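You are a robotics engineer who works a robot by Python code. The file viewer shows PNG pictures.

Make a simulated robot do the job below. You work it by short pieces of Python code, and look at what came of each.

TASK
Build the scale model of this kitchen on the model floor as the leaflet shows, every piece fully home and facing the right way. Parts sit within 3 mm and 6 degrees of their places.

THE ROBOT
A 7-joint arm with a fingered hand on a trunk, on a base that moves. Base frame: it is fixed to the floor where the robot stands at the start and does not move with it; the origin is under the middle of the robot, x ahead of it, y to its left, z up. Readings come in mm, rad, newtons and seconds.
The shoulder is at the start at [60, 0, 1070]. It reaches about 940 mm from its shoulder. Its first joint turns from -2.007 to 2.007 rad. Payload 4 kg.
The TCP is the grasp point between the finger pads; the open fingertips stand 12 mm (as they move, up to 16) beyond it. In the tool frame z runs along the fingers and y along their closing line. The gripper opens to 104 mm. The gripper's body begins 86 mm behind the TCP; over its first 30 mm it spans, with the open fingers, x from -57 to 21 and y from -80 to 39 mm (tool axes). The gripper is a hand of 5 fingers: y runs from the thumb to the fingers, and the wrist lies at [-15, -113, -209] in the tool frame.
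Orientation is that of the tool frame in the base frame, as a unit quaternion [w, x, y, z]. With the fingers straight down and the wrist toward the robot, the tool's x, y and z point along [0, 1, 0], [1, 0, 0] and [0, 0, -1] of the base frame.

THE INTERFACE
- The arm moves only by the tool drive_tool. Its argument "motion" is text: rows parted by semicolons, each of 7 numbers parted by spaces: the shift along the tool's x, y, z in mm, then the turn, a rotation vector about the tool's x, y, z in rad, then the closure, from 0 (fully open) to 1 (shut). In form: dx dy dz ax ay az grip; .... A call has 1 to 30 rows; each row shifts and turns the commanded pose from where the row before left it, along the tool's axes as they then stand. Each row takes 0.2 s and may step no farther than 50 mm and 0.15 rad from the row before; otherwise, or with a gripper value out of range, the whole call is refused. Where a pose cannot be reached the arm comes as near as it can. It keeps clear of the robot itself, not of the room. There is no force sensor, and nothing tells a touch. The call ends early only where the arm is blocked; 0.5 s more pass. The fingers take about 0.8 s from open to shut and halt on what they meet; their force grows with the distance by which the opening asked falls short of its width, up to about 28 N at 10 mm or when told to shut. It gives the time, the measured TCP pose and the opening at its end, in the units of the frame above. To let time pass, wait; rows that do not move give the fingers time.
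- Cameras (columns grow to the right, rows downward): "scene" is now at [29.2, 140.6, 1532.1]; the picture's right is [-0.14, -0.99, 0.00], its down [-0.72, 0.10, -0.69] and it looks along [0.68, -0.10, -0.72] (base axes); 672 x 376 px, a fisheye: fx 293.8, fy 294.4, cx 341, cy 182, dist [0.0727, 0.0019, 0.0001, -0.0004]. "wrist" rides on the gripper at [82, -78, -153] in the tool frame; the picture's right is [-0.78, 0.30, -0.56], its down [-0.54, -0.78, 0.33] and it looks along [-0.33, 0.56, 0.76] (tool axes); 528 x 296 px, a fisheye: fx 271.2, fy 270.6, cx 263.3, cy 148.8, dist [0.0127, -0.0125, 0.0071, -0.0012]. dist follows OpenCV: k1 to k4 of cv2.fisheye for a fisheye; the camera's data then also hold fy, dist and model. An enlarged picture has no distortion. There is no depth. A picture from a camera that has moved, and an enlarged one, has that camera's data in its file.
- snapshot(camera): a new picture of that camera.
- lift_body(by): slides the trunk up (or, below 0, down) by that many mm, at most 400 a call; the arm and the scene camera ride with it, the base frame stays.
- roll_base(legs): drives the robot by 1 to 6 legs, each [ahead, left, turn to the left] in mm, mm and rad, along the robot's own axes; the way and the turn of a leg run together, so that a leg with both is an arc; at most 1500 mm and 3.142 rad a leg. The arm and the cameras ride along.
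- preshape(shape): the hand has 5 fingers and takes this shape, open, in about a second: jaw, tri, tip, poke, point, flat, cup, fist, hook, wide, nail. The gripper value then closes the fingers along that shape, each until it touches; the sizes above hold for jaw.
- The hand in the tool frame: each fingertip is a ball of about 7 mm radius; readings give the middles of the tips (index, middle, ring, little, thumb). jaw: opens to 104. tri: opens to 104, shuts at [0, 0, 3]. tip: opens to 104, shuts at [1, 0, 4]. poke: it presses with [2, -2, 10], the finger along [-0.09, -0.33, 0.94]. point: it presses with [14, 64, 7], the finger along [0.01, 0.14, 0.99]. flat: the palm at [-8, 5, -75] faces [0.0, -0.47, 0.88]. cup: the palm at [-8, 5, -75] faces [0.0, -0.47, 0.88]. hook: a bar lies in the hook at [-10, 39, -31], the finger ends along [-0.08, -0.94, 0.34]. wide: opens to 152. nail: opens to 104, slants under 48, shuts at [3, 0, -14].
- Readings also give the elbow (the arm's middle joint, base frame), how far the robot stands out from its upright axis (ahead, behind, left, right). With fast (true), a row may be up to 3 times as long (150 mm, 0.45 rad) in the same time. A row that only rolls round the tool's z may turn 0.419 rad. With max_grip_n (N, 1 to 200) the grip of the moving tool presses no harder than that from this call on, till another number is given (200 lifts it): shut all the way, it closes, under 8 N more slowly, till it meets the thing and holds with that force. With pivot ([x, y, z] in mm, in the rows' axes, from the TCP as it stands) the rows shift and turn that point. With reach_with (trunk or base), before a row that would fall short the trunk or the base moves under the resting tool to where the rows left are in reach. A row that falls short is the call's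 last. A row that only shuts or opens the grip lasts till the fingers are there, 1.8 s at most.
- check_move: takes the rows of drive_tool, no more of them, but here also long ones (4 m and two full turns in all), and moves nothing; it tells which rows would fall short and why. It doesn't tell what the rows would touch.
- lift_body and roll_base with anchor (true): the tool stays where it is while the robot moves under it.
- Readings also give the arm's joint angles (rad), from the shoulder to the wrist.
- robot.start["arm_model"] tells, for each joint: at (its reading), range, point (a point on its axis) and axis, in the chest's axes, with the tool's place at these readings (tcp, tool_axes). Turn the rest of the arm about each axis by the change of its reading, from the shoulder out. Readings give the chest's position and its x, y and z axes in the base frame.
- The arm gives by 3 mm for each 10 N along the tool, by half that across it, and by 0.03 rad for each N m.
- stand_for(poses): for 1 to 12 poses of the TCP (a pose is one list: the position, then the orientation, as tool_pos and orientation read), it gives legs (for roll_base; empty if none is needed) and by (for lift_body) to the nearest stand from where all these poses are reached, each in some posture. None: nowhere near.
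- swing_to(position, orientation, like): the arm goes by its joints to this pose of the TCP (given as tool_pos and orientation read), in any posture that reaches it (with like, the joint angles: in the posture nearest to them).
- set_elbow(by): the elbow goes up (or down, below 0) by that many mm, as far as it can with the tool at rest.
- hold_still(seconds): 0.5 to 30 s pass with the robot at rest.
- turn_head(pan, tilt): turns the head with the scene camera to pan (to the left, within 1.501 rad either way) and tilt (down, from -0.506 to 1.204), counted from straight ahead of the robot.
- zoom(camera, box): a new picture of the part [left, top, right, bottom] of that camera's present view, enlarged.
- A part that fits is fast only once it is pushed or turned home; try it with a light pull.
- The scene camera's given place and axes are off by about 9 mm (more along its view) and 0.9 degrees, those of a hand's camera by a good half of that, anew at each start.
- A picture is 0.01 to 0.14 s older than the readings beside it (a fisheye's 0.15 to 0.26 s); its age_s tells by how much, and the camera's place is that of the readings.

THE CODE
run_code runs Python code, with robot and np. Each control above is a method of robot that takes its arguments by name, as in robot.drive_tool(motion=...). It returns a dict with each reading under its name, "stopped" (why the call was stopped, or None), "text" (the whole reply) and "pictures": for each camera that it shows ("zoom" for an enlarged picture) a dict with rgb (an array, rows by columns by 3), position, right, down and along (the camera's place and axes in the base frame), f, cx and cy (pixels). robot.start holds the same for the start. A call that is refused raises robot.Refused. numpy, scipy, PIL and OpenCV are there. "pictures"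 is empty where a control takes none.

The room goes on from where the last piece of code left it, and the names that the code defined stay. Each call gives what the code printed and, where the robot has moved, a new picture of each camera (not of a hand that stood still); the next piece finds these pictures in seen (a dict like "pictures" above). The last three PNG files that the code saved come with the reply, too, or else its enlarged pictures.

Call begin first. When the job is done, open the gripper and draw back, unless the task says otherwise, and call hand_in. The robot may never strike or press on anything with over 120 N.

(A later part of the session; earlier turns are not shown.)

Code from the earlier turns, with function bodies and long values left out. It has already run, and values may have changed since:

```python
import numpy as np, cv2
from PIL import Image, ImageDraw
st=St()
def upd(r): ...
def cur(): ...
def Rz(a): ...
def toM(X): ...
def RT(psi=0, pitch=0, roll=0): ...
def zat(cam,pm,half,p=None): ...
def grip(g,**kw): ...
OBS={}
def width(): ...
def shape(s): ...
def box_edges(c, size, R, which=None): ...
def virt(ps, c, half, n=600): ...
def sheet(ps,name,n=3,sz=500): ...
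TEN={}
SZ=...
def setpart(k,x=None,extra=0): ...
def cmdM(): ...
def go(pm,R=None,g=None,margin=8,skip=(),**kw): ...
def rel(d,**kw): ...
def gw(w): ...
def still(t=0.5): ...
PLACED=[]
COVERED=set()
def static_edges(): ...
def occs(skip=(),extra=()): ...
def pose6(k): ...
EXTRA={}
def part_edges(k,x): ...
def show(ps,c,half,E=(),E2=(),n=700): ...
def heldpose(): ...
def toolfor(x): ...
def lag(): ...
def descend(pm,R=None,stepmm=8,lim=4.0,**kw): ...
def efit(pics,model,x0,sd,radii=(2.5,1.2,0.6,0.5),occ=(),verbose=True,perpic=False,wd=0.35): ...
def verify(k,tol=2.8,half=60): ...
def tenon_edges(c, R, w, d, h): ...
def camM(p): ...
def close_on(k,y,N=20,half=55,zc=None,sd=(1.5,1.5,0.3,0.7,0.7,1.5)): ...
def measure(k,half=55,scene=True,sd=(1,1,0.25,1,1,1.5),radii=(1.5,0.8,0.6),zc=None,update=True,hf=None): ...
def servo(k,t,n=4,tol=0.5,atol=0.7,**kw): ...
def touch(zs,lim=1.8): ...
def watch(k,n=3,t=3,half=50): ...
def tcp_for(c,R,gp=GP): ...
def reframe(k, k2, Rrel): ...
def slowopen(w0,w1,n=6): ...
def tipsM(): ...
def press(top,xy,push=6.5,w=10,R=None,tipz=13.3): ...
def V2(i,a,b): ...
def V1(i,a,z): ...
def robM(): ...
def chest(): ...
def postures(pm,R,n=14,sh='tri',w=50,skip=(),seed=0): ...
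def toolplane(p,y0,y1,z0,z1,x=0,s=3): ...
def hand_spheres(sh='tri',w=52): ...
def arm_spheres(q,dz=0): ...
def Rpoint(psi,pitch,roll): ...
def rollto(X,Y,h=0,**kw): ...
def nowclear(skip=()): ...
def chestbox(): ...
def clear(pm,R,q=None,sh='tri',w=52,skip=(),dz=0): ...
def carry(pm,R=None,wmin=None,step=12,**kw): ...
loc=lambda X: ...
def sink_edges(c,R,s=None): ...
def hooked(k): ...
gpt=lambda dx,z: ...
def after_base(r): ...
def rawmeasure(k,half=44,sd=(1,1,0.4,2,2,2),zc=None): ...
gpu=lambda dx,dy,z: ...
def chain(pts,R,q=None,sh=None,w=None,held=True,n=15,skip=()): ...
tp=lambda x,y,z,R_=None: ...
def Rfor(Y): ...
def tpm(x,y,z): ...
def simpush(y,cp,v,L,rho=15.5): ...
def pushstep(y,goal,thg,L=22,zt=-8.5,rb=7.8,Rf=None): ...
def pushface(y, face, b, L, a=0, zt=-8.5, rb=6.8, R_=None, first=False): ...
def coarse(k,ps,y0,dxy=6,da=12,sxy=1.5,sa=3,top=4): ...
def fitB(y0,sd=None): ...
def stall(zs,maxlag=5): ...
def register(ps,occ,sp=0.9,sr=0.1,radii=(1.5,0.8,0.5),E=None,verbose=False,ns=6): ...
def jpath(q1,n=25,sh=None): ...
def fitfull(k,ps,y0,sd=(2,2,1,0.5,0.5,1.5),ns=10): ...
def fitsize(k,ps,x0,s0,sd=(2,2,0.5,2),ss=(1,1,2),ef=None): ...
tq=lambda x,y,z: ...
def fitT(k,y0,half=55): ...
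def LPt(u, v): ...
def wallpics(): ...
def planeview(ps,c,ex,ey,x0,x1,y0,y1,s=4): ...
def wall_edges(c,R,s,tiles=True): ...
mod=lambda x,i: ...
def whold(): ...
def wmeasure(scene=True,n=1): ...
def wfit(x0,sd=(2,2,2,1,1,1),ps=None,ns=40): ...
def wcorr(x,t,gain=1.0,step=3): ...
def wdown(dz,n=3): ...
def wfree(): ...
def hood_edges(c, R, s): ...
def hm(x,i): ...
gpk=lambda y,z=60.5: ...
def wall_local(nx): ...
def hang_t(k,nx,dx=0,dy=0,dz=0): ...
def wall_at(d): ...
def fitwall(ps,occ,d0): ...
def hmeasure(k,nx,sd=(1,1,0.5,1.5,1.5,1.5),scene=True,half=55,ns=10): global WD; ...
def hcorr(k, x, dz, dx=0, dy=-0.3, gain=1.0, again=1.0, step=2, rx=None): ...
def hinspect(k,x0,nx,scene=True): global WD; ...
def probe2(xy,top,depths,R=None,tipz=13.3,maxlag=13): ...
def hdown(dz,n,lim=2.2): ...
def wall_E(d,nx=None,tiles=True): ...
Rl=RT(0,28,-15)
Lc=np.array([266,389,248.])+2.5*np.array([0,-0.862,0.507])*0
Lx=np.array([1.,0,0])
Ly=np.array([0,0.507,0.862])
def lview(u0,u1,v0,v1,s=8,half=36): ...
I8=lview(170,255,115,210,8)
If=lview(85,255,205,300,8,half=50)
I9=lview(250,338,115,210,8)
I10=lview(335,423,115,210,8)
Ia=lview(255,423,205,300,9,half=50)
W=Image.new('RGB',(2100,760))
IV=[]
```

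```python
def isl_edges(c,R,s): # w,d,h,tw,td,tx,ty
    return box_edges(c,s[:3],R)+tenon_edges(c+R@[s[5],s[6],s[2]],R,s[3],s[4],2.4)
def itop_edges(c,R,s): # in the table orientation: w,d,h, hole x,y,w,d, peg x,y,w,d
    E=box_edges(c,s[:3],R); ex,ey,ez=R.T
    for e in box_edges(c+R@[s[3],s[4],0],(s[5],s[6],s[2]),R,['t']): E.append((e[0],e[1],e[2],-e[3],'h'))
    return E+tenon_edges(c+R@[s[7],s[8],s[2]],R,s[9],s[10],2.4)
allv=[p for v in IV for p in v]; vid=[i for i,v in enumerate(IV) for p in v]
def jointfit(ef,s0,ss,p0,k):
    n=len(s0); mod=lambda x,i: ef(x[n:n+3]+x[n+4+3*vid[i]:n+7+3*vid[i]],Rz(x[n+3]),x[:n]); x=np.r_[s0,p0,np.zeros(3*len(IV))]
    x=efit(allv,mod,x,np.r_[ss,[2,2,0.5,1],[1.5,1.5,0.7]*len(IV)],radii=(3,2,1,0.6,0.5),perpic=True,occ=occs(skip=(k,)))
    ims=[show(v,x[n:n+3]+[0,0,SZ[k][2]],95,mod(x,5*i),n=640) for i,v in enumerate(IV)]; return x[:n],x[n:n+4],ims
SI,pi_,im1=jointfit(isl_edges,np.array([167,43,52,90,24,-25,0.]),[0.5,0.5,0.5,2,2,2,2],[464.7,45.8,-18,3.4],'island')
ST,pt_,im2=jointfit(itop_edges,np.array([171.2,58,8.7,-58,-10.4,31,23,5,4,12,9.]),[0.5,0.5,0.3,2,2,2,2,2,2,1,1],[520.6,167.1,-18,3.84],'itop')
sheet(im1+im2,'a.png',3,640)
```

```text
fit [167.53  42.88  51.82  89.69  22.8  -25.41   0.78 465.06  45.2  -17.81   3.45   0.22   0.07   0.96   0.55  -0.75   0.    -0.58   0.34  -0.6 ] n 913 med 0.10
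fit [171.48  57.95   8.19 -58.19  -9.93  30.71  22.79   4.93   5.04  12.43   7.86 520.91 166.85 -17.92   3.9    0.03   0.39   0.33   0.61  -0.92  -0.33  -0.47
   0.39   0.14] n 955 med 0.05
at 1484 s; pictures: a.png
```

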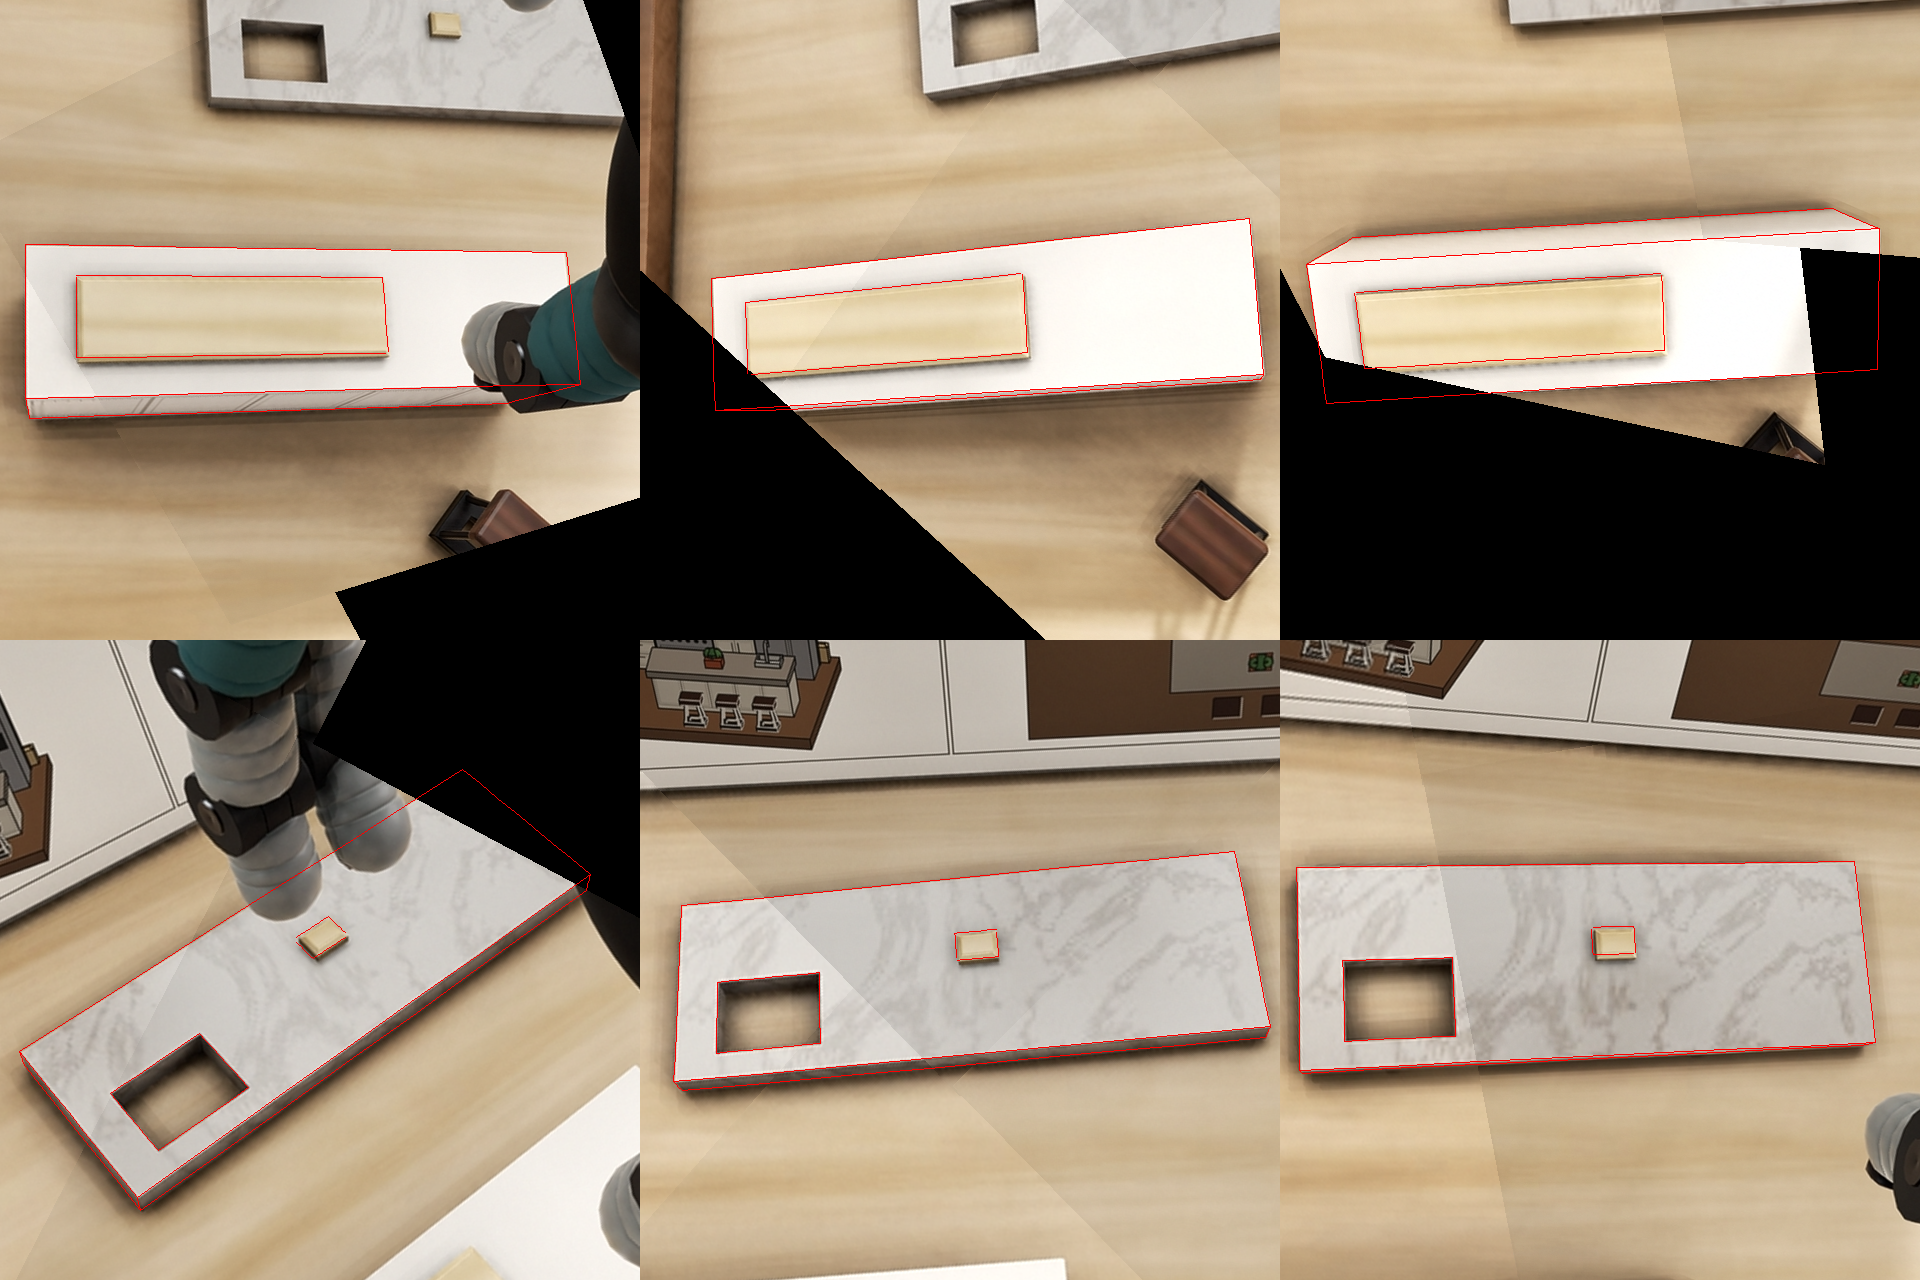

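```python
print(PLACED, COVERED); print(TEN)
print(list(OBS.keys()) if isinstance(OBS,dict) else OBS)
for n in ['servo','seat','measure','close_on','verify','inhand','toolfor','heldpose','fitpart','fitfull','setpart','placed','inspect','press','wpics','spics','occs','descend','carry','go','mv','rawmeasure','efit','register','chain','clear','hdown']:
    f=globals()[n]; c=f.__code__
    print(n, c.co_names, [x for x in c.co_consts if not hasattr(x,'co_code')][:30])
print(cur(), cmdM()[0])
r=robot.snapshot(camera='scene'); r2=robot.snapshot(camera='wrist')
from PIL import Image
Image.fromarray(r['pictures']['scene']['rgb']).resize((1344,752)).save('s.png')
Image.fromarray(r2['pictures']['wrist']['rgb']).resize((1056,592)).save('w.png')
```

```text
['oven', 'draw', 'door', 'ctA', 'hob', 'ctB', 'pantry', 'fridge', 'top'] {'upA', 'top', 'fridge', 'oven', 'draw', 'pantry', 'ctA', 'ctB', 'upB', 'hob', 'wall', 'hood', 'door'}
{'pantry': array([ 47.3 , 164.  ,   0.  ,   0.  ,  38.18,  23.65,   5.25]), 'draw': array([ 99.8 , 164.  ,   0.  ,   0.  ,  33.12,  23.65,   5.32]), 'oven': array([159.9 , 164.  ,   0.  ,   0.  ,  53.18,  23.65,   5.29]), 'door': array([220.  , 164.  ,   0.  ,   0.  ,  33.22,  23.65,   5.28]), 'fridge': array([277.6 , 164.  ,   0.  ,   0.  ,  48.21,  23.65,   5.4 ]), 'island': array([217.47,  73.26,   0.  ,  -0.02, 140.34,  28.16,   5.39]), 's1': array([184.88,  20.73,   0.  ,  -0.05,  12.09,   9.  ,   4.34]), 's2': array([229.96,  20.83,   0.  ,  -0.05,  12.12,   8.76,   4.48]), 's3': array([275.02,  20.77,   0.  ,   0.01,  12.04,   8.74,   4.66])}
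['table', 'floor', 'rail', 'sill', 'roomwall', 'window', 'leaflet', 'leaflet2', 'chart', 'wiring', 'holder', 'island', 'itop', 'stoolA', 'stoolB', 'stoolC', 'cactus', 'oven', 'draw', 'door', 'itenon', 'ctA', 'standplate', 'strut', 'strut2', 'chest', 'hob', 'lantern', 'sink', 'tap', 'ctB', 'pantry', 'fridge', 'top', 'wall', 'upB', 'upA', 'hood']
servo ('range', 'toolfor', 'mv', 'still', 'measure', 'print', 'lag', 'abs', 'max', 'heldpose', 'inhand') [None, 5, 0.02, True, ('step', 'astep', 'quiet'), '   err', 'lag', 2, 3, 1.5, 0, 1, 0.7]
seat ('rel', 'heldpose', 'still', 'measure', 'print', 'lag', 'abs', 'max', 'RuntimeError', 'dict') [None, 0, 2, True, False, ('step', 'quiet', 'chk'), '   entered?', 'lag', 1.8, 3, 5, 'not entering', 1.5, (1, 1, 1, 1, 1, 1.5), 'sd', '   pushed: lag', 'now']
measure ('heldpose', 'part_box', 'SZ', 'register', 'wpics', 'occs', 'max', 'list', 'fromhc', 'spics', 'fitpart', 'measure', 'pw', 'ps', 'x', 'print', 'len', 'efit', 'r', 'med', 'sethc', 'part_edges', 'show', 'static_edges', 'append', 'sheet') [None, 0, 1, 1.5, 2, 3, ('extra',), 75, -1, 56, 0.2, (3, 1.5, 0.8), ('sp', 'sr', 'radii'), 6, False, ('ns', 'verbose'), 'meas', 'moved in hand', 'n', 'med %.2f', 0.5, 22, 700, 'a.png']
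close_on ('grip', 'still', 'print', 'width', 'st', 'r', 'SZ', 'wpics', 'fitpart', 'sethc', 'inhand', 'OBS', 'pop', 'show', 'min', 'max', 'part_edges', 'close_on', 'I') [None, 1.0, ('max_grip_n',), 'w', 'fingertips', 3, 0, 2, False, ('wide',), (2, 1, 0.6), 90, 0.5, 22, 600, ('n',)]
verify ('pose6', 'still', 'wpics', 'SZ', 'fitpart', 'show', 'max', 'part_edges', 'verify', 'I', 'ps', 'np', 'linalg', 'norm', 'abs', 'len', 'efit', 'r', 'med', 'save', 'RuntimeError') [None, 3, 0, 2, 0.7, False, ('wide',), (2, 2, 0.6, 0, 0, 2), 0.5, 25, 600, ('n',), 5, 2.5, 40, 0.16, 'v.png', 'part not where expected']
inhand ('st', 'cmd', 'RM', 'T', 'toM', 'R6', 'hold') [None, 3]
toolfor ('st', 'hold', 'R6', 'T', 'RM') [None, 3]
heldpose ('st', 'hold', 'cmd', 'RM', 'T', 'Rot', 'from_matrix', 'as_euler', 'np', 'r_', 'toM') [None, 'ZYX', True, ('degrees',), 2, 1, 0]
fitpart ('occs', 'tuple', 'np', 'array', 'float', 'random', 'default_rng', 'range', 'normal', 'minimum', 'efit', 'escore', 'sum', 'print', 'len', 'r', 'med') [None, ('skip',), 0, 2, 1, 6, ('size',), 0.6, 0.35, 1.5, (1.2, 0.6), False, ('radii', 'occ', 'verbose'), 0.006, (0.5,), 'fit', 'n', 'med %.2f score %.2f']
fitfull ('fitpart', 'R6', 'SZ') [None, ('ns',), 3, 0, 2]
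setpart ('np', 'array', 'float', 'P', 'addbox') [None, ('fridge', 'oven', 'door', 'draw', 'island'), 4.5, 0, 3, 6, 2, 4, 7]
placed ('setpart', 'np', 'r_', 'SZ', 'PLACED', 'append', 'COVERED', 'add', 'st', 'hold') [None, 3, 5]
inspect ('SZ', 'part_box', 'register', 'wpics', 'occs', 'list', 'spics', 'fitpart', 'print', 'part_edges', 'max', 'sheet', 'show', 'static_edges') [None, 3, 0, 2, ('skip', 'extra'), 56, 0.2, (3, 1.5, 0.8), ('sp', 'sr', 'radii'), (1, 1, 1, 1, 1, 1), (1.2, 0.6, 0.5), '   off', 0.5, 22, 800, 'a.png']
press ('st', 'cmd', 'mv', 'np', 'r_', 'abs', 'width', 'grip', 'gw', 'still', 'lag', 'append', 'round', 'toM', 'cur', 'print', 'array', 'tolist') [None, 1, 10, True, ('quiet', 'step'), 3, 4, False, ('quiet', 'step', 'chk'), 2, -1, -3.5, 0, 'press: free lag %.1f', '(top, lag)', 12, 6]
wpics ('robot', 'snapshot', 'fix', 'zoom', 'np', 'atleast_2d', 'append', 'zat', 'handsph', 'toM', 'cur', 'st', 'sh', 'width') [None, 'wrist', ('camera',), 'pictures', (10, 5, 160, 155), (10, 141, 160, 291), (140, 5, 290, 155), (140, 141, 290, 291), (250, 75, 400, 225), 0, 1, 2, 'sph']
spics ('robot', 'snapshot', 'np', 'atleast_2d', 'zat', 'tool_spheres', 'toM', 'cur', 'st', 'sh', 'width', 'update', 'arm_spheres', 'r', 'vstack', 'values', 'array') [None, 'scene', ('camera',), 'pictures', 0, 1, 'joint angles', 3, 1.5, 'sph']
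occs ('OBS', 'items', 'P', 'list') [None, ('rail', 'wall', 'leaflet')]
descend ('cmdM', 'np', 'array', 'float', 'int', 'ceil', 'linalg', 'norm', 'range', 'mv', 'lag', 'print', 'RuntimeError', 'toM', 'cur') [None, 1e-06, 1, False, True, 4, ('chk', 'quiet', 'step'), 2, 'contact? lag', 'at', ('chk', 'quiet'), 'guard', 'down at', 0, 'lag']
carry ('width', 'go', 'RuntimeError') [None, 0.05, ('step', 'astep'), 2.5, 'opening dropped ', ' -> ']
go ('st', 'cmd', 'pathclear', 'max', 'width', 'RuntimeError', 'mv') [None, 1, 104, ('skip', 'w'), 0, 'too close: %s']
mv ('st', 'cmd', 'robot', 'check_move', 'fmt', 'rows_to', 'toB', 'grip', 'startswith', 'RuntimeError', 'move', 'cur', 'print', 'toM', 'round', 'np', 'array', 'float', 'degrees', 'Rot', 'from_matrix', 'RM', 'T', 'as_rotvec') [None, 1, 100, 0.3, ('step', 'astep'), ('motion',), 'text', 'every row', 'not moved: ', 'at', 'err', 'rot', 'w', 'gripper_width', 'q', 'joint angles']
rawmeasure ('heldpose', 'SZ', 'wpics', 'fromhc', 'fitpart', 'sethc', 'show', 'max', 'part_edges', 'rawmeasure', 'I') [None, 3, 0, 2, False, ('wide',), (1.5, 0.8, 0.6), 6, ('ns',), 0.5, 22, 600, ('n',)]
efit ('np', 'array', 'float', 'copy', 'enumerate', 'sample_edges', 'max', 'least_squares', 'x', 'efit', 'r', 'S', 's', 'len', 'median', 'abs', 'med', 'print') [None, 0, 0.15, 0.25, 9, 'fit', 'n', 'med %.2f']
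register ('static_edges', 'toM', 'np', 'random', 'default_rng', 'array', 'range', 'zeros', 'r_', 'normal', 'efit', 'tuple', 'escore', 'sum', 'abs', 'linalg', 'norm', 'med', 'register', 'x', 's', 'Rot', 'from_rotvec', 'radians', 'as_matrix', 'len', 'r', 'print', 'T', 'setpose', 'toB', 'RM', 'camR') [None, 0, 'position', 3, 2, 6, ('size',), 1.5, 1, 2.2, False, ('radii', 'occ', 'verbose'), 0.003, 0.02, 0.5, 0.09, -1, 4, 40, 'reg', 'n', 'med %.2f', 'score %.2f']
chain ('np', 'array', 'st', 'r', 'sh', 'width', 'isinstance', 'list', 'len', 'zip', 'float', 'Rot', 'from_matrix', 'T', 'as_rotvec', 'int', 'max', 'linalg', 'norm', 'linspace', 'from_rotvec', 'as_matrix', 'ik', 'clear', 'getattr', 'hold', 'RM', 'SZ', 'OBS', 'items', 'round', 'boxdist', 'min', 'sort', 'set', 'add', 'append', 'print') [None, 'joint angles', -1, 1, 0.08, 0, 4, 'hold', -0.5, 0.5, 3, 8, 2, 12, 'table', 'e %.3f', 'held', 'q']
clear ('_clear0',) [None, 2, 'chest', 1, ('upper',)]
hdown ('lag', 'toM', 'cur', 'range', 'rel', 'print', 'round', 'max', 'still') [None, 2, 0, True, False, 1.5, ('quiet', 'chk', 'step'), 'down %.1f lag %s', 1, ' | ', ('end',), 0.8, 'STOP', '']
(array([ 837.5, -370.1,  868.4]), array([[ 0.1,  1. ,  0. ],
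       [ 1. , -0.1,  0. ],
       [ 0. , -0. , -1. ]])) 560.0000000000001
at 1484 s; pictures: s.png, w.png
```

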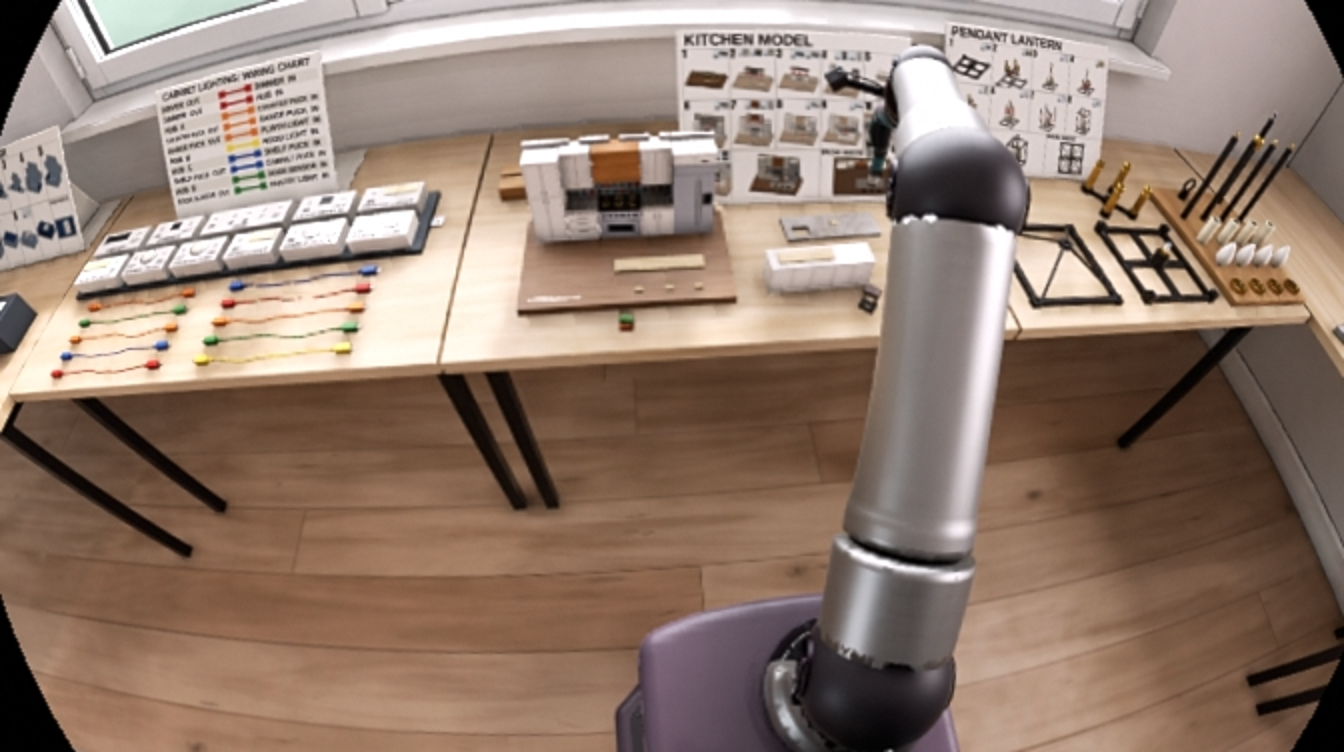

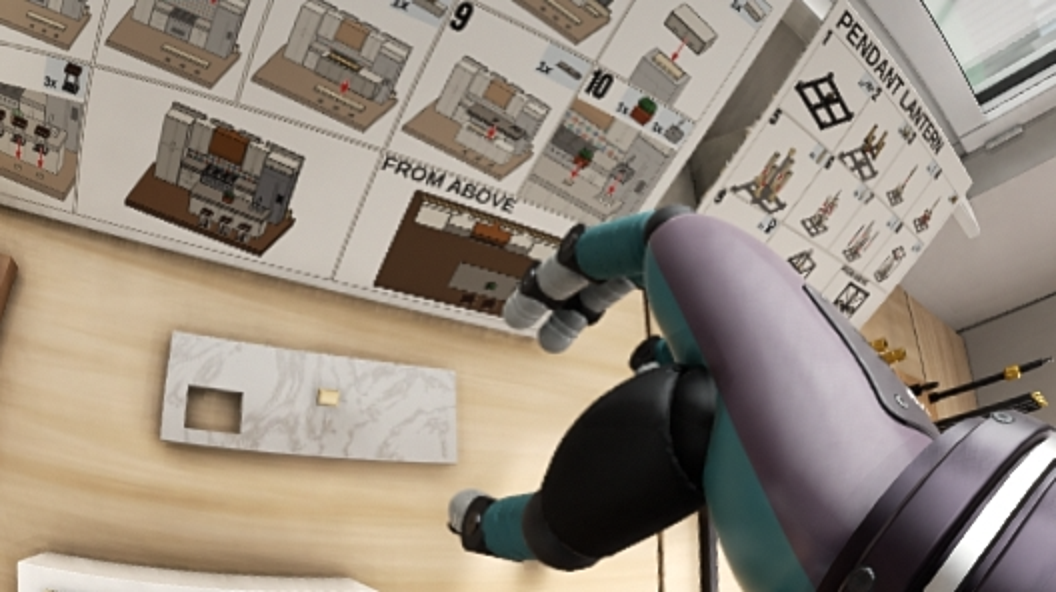

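```python
ims=[]
for box in [(120,0,220,75),(195,10,295,100),(255,25,355,115),(180,70,300,165),(50,45,170,135),(0,20,60,110)]:
    z=robot.zoom(camera='wrist',box=list(box))['pictures']['zoom']['rgb']
    ims.append(Image.fromarray(z))
print([i.size for i in ims])
def mont(ims,name,n=3,sz=(640,560)):
    rows=(len(ims)+n-1)//n
    M_=Image.new('RGB',(n*sz[0],rows*sz[1]),'white')
    for i,im in enumerate(ims):
        im=im.copy(); s=min(sz[0]/im.size[0],sz[1]/im.size[1]); im=im.resize((int(im.size[0]*s),int(im.size[1]*s)),Image.LANCZOS)
        M_.paste(im,((i%n)*sz[0],(i//n)*sz[1]))
    M_.save(name)
mont(ims,'a.png')
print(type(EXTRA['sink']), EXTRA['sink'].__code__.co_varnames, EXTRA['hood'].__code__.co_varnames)
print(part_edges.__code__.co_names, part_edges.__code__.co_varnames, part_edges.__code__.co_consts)
print(OBS['island'],OBS['itenon'],OBS['itop'],OBS['stoolC'],OBS['cactus'])
```

```text
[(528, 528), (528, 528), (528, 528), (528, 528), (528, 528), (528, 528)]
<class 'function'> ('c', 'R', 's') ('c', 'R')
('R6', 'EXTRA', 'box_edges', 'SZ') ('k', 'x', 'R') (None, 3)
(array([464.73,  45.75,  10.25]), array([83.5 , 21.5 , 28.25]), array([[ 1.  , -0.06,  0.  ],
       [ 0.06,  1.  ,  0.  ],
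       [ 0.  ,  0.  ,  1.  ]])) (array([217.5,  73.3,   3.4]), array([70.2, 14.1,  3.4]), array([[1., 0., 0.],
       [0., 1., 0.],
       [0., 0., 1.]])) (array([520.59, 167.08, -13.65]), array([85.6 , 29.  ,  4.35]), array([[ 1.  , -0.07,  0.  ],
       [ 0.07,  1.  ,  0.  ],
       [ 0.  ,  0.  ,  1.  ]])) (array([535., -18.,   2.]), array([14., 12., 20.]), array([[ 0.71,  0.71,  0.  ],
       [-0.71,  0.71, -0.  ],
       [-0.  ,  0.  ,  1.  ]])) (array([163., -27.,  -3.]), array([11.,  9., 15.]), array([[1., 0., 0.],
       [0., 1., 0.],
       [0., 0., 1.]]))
at 1484 s; pictures: a.png
```

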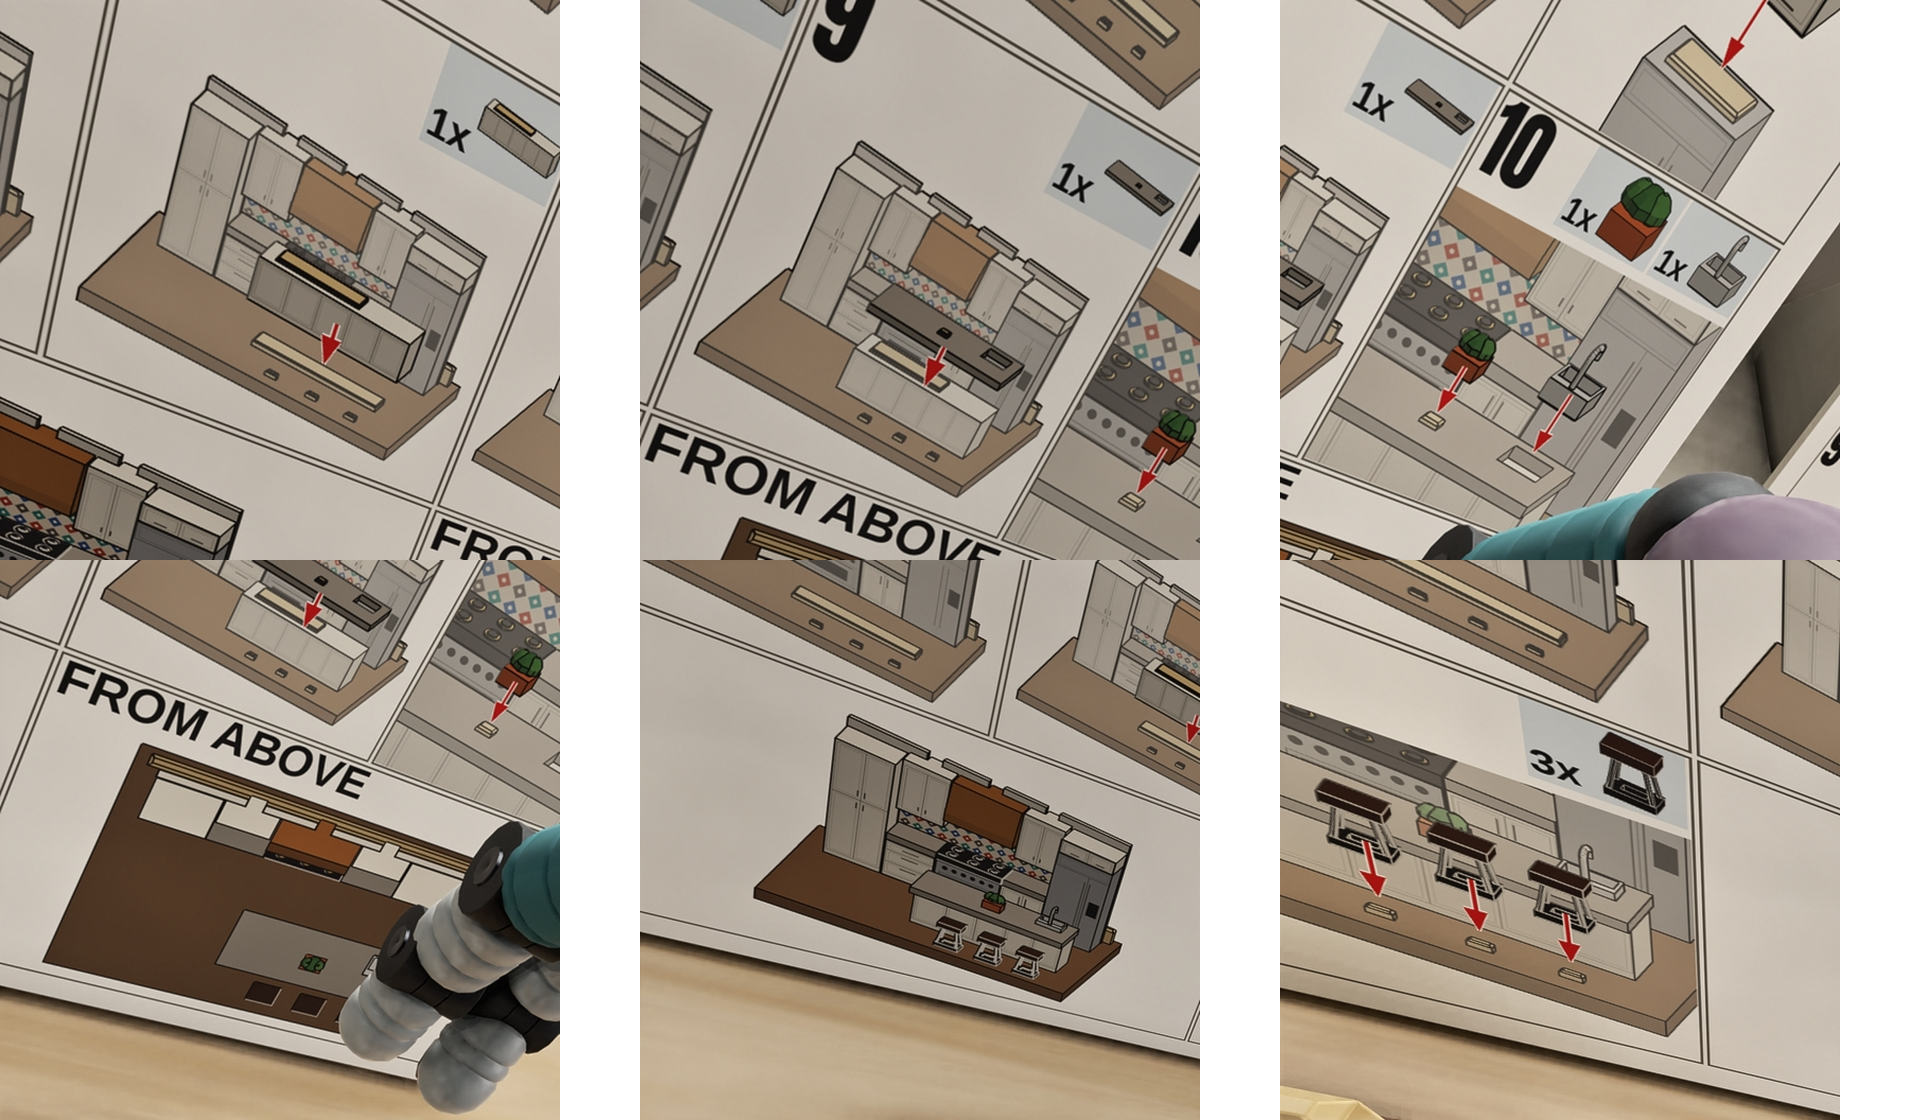

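```python
print(SI,pi_,ST,pt_)
EXTRA['island']=lambda c,R: isl_edges(c,R,SI)
EXTRA['itop']=lambda c,R: itop_edges(c,R,ST)
SZ['island']=(167.5,42.9,51.8); SZ['itop']=(171.5,58,8.7)
setpart('island',[465.1,45.2,-18,3.45,*SZ['island']])
setpart('itop',[520.9,166.9,-18,3.9,*SZ['itop']])
print(pose6('island'), len(part_edges('island',pose6('island'))))
Rk=RT(3.45,0,0)
c=np.array([465.1,45.2,-18+51.8-10])
pg=tcp_for(c,Rk); print(pg)
chain([pg+[0,0,100],pg+[0,0,40],pg],[Rk,Rk,Rk],w=70,skip=('island',),held=False)
R0=RT(0,0,0)
pt=tcp_for(np.array([217.5,73.3,0.2+51.8-10]),R0)
chain([pg+[0,0,100],pg+[0,0,60],pt+[0,0,40],pt],[Rk,Rk,R0,R0],w=60,skip=('island','itenon'),held=False)
```

```text
[167.53  42.88  51.82  89.69  22.8  -25.41   0.78] [465.06  45.2  -17.81   3.45] [171.48  57.95   8.19 -58.19  -9.93  30.71  22.79   4.93   5.04  12.43   7.86] [520.91 166.85 -17.92   3.9 ]
[465.1   45.2  -18.     0.     0.     3.45] 20
[465.4   45.22  27.5 ]
[465.4   45.22  67.5 ] e 0.000 [(60.4, 'thumb', 'stoolC'), (74.3, 'fing', 'table'), (75.3, 'thumb', 'table')] held None q [ 0.46  0.67  0.23  1.49  0.21  0.39 -0.54]
[465.4   45.22  27.5 ] e 0.000 [(34.3, 'fing', 'table'), (35.3, 'thumb', 'table'), (44.0, 'thumb', 'stoolC')] held None q [ 0.47  0.74  0.25  1.51  0.21  0.31 -0.57]
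[465.4   45.22  87.5 ] e 0.000 [(76.0, 'thumb', 'stoolC'), (94.3, 'fing', 'table'), (95.3, 'thumb', 'table')] held None q [ 0.45  0.63  0.22  1.48  0.2   0.44 -0.52]
[217.8  73.3  85.7] e 0.000 [(18.2, 'fing', 'fridge'), (23.1, 'fing', 'top'), (26.0, 'fing', 'hood')] held None q [-0.35  0.68 -0.24  1.4   0.02  0.43  0.21]
[217.8  73.3  45.7] e 0.000 [(20.3, 'fing', 'ctB'), (21.7, 'fing', 'door'), (22.3, 'fing', 'fridge')] held None q [-0.35  0.74 -0.23  1.43  0.03  0.35  0.22]
at 1484 s; pictures: none, as the robot has not moved
```

```python
go(pg+[0,0,100],Rk,gw(68))
go(pg+[0,0,35],Rk)
y=verify('island',half=95)
print(y); verify.I.save('a.png')
```

```text
at [466.5  43.8 128. ] err [ 1.1 -1.4  0.5] rot [ 0.2 -0.  -0.1] w 67.5 q [ 0.43  0.57  0.18  1.44  0.23  0.53 -0.52]
at [466.9  42.1  62.6] err [ 1.5 -3.1  0.1] rot [ 0.2 -0.  -0.1] w 67.5 q [ 0.46  0.66  0.22  1.51  0.25  0.38 -0.58]
fit island [463.46  45.9  -17.06   0.     0.     3.49] n 238 med 0.05 score 2.92
[463.46  45.9  -17.06   0.     0.     3.49]
at 1487 s; pictures: scene, wrist, a.png
```

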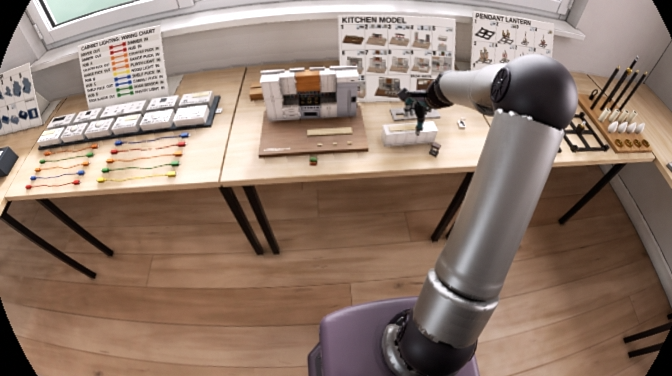

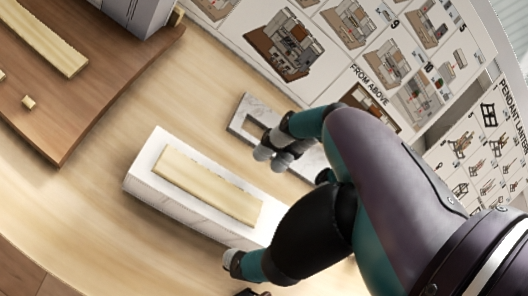

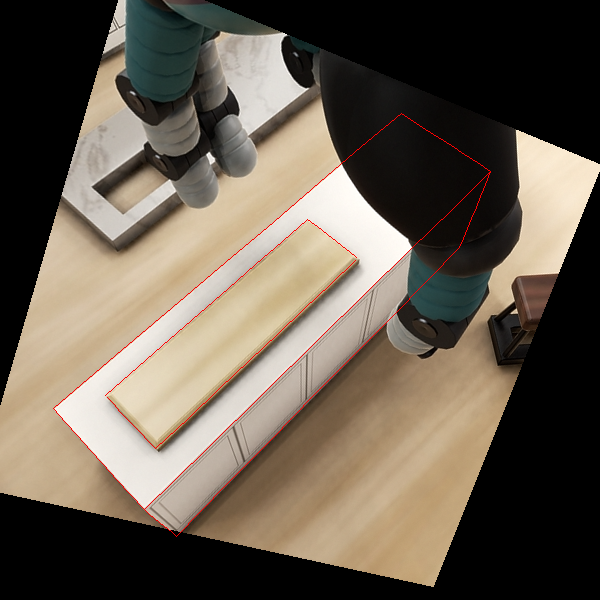

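```python
c=np.array([464.0,45.9,-18+51.8-11]); pg=tcp_for(c,Rk)
descend(pg,Rk,lim=4.5)
print(lag())
x=close_on('island',y,N=22,half=95)
print(x); close_on.I.save('a.png'); print(heldpose(), lag())
```

```text
down at [463.44  43.98  27.63] lag [-0.86 -1.94  1.13]
[-0.86 -1.94  1.13]
w 35.4 [[7.8, 26.5, 3.8], [-9.1, 25.6, 3.4], [-24.6, -7.0, -62.2], [-36.2, -7.5, -68.4], [-0.2, -25.7, 3.4]]
fit island [463.93  42.71 -16.56   0.16   0.14   3.39] n 175 med 0.04 score 3.01
[463.93  42.71 -16.56   0.16   0.14   3.39]
[463.93  42.71 -16.56   0.16   0.14   3.39] [-1.03 -1.79  0.93]
at 1494 s; pictures: scene, wrist, a.png
```

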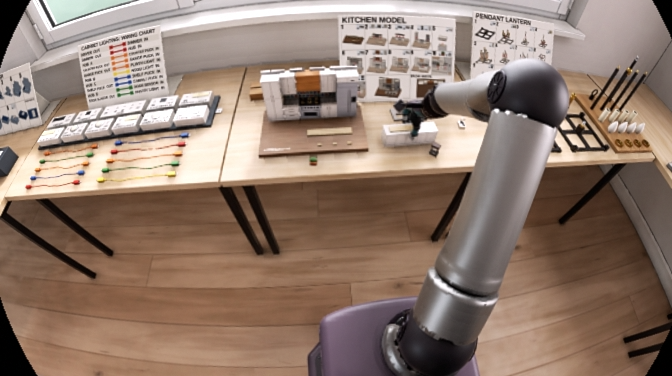

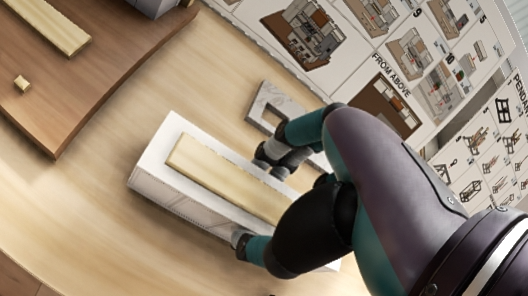

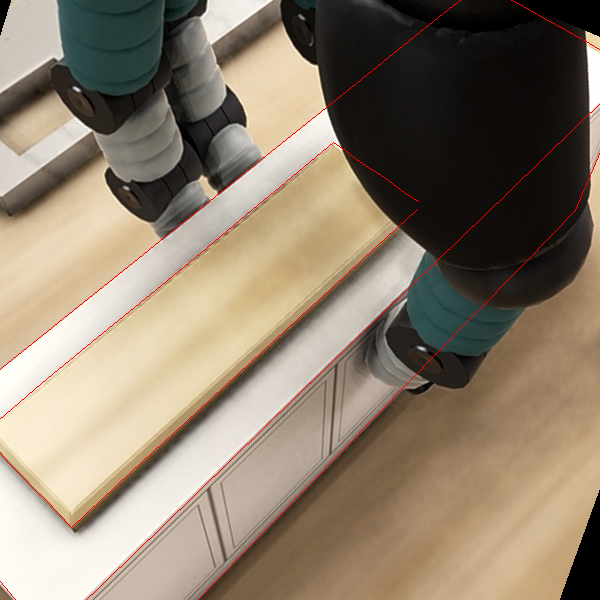

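```python
rel([0,0,10],step=4); still(); print(width(),lag())
x=rawmeasure('island',half=95); print(x)
rel([0,0,40],step=8); still(); print(width(),lag())
x=rawmeasure('island',half=95); print(x); rawmeasure.I.save('a.png')
```

```text
at [464.5  44.7  34.1] err [ 0.2 -1.2 -2.4] rot [ 0.2 -0.1 -0. ] w 34.6 q [ 0.46  0.71  0.23  1.52  0.25  0.32 -0.59]
34.6 [ 0.04 -1.25 -2.27]
fit island [464.96  43.56  -6.3   -0.1    0.29   3.33] n 178 med 0.04 score 3.11
[464.96  43.56  -6.3   -0.1    0.29   3.33]
at [464.5  42.7  76.1] err [ 0.2 -3.3 -0.4] rot [ 0.2 -0.  -0.1] w 34.6 q [ 0.45  0.64  0.21  1.5   0.24  0.41 -0.56]
34.6 [ 0.07 -3.11 -0.07]
fit island [465.56  41.84  32.86  -0.17   0.46   3.44] n 176 med 0.04 score 2.92
[465.56  41.84  32.86  -0.17   0.46   3.44]
at 1497 s; pictures: scene, wrist, a.png
```

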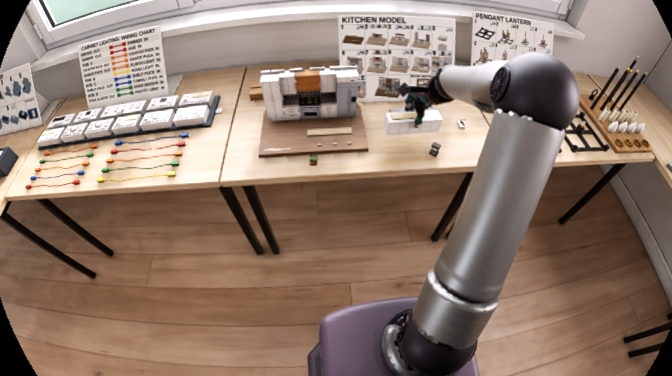

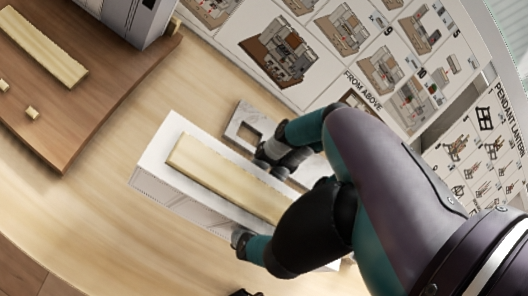

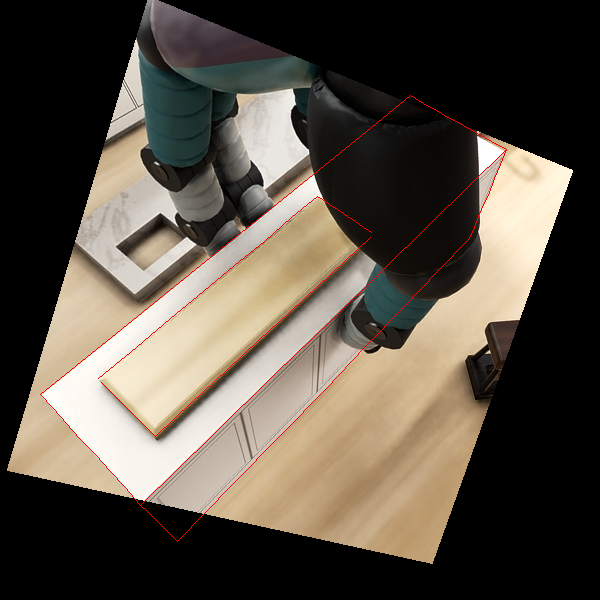

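```python
t=np.array([217.5,73.3,0.2,0,0,0.0])
p1,R1=toolfor(t+[0,0,30,0,0,0]); print(p1)
chain([p1],[R1],skip=('itenon',))
carry(p1,R1)
still()
x=measure('island',half=95,scene=True)
print(x,lag())
```

```text
[217.95  76.6   73.25]
at [219.2  73.6  74.2] err [ 1.3 -3.   1. ] rot [-0.3 -0.2 -0.1] w 34.6 q [-0.36  0.7  -0.26  1.41  0.07  0.42  0.18]
meas [219.26  72.17  29.29  -0.9    0.13  -1.48] moved in hand [-0.65 -0.18 -0.31 -0.42 -0.14 -1.43] n 546 med 0.03
[219.26  72.17  29.29  -0.9    0.13  -1.48] [ 0.96 -2.94  0.98]
at 1502 s; pictures: scene, wrist, a.png
```

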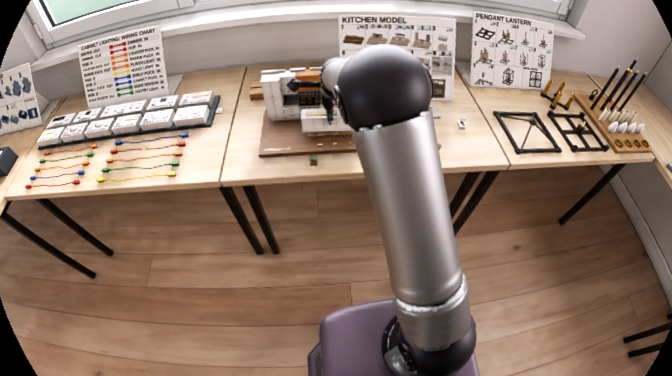

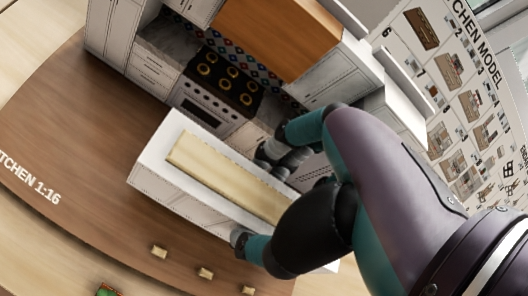

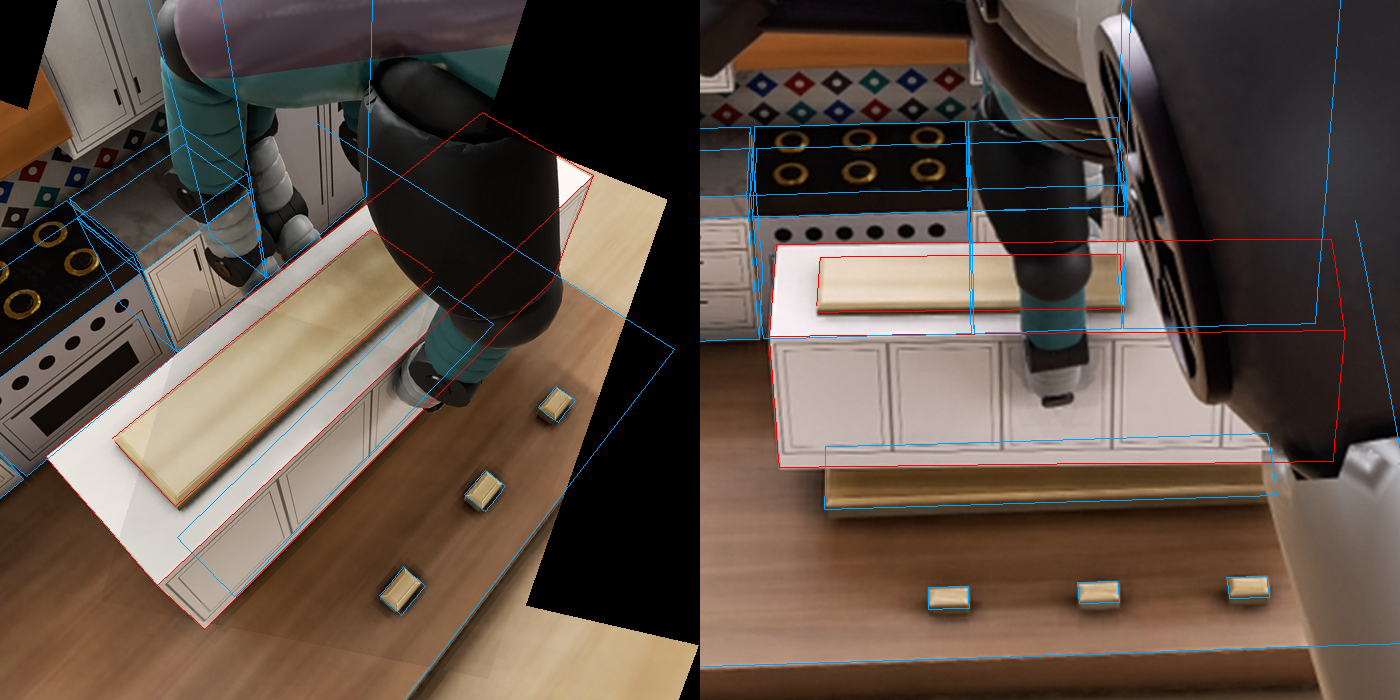

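```python
x=servo('island',t+[0,0,9.5,0,0,0],half=95,atol=0.4)
print(x,lag())
```

```text
meas [219.5   72.4    8.41  -0.96   0.19   0.28] moved in hand [ 0.84 -0.13  0.11  0.11 -0.1   1.76] n 533 med 0.03
   err [ 2.   -0.9  -1.29 -0.96  0.19  0.28] lag [ 0.13 -1.38 -0.12]
meas [218.26  73.33  10.51   0.11  -0.07   0.39] moved in hand [ 0.03 -0.02 -0.03 -0.01 -0.01  0.06] n 531 med 0.03
   err [ 0.76  0.03  0.81  0.11 -0.07  0.39] lag [ 0.89 -2.01  2.33]
meas [216.59  73.11   9.87   0.06   0.01  -1.3 ] moved in hand [-0.58 -0.08 -0.05  0.09  0.12 -1.21] n 544 med 0.03
   err [-0.91 -0.19  0.17  0.06  0.01 -1.3 ] lag [ 0.56 -1.96  0.3 ]
meas [217.76  73.15   9.29  -0.02  -0.    -0.26] moved in hand [ 0.    0.02 -0.06 -0.02 -0.01 -0.02] n 543 med 0.03
   err [ 0.26 -0.15 -0.41 -0.02 -0.   -0.26] lag [ 1.4  -2.26  0.02]
[217.76  73.15   9.29  -0.02  -0.    -0.26] [ 1.4  -2.26  0.02]
at 1508 s; pictures: scene, wrist, a.png
```

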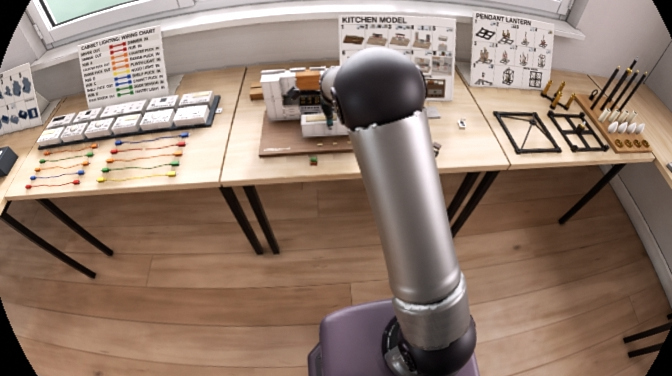

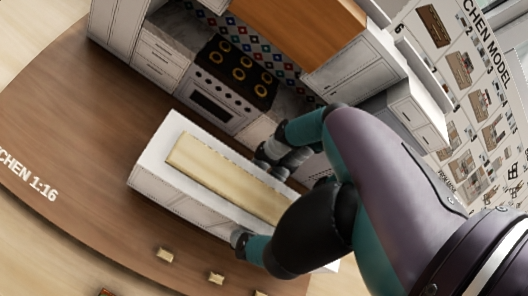

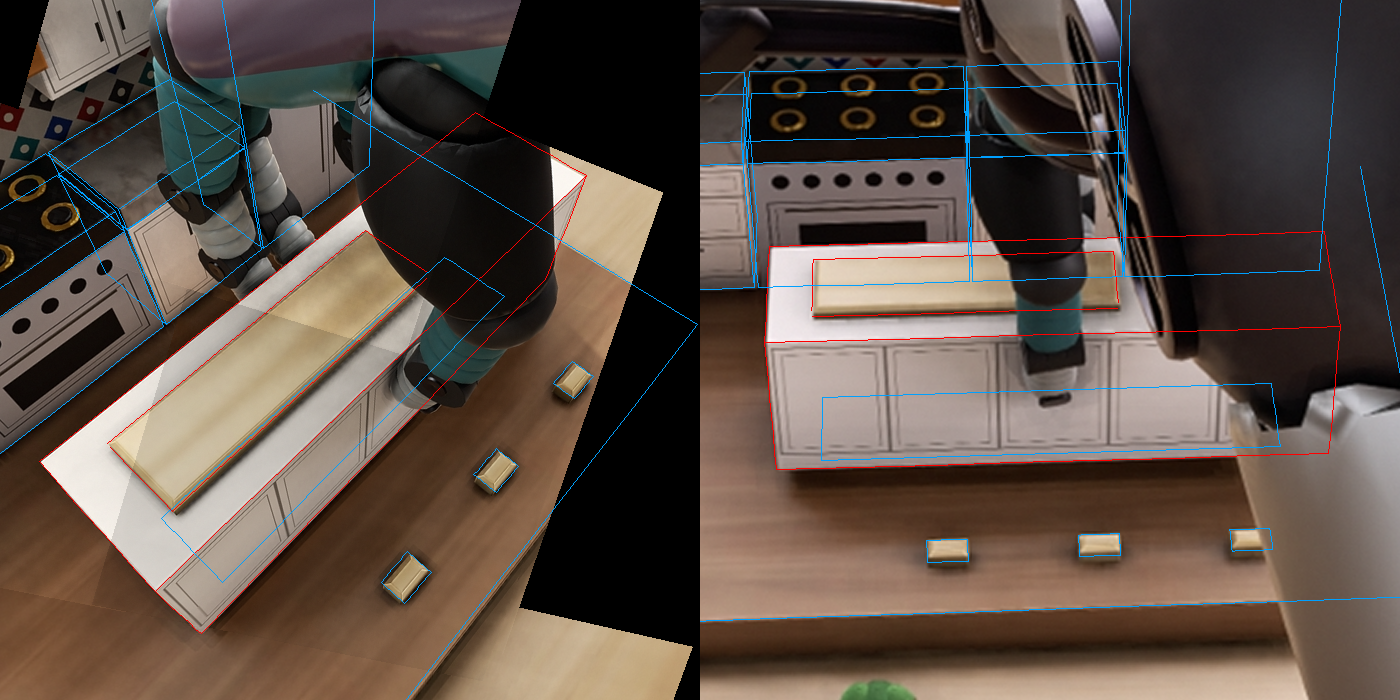

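```python
print(register.x)
for i in range(3):
    x=measure('island',half=95,scene=True,update=False); print(x, register.x)
pw=measure.pw
print(len(pw))
E=part_edges('island',x)
ims=[show([p],c,22,E,static_edges(),n=600) for p,c in [(pw[-1],np.array([150,60,30.])),(pw[-1],np.array([200,25,5.]))]] if False else None
sh_=[]
for c in [np.array([140,60,40.]),np.array([205,25,5.]),np.array([120,146,10.])]:
    sh_.append(show(pw,c,32,E,static_edges(),n=640))
mont(sh_,'a.png',sz=(640,640))
```

```text
[ 0.34 -0.63  0.75  0.05 -0.03  0.22]
meas [217.76  73.17   9.27  -0.03  -0.    -0.26] moved in hand [ 0.    0.   -0.01 -0.01 -0.   -0.  ] n 543 med 0.03
[217.76  73.17   9.27  -0.03  -0.    -0.26] [ 0.27 -0.62  0.79  0.05 -0.03  0.22]
meas [217.77  73.18   9.26  -0.03  -0.01  -0.26] moved in hand [ 0.    0.   -0.01 -0.01 -0.01 -0.  ] n 543 med 0.03
[217.77  73.18   9.26  -0.03  -0.01  -0.26] [ 0.28 -0.6   0.88  0.04 -0.03  0.22]
meas [217.76  73.16   9.27  -0.03  -0.01  -0.26] moved in hand [ 0.    0.   -0.02 -0.01 -0.01 -0.  ] n 543 med 0.03
[217.76  73.16   9.27  -0.03  -0.01  -0.26] [ 0.38 -0.62  0.77  0.05 -0.03  0.22]
6
at 1508 s; pictures: a.png
```

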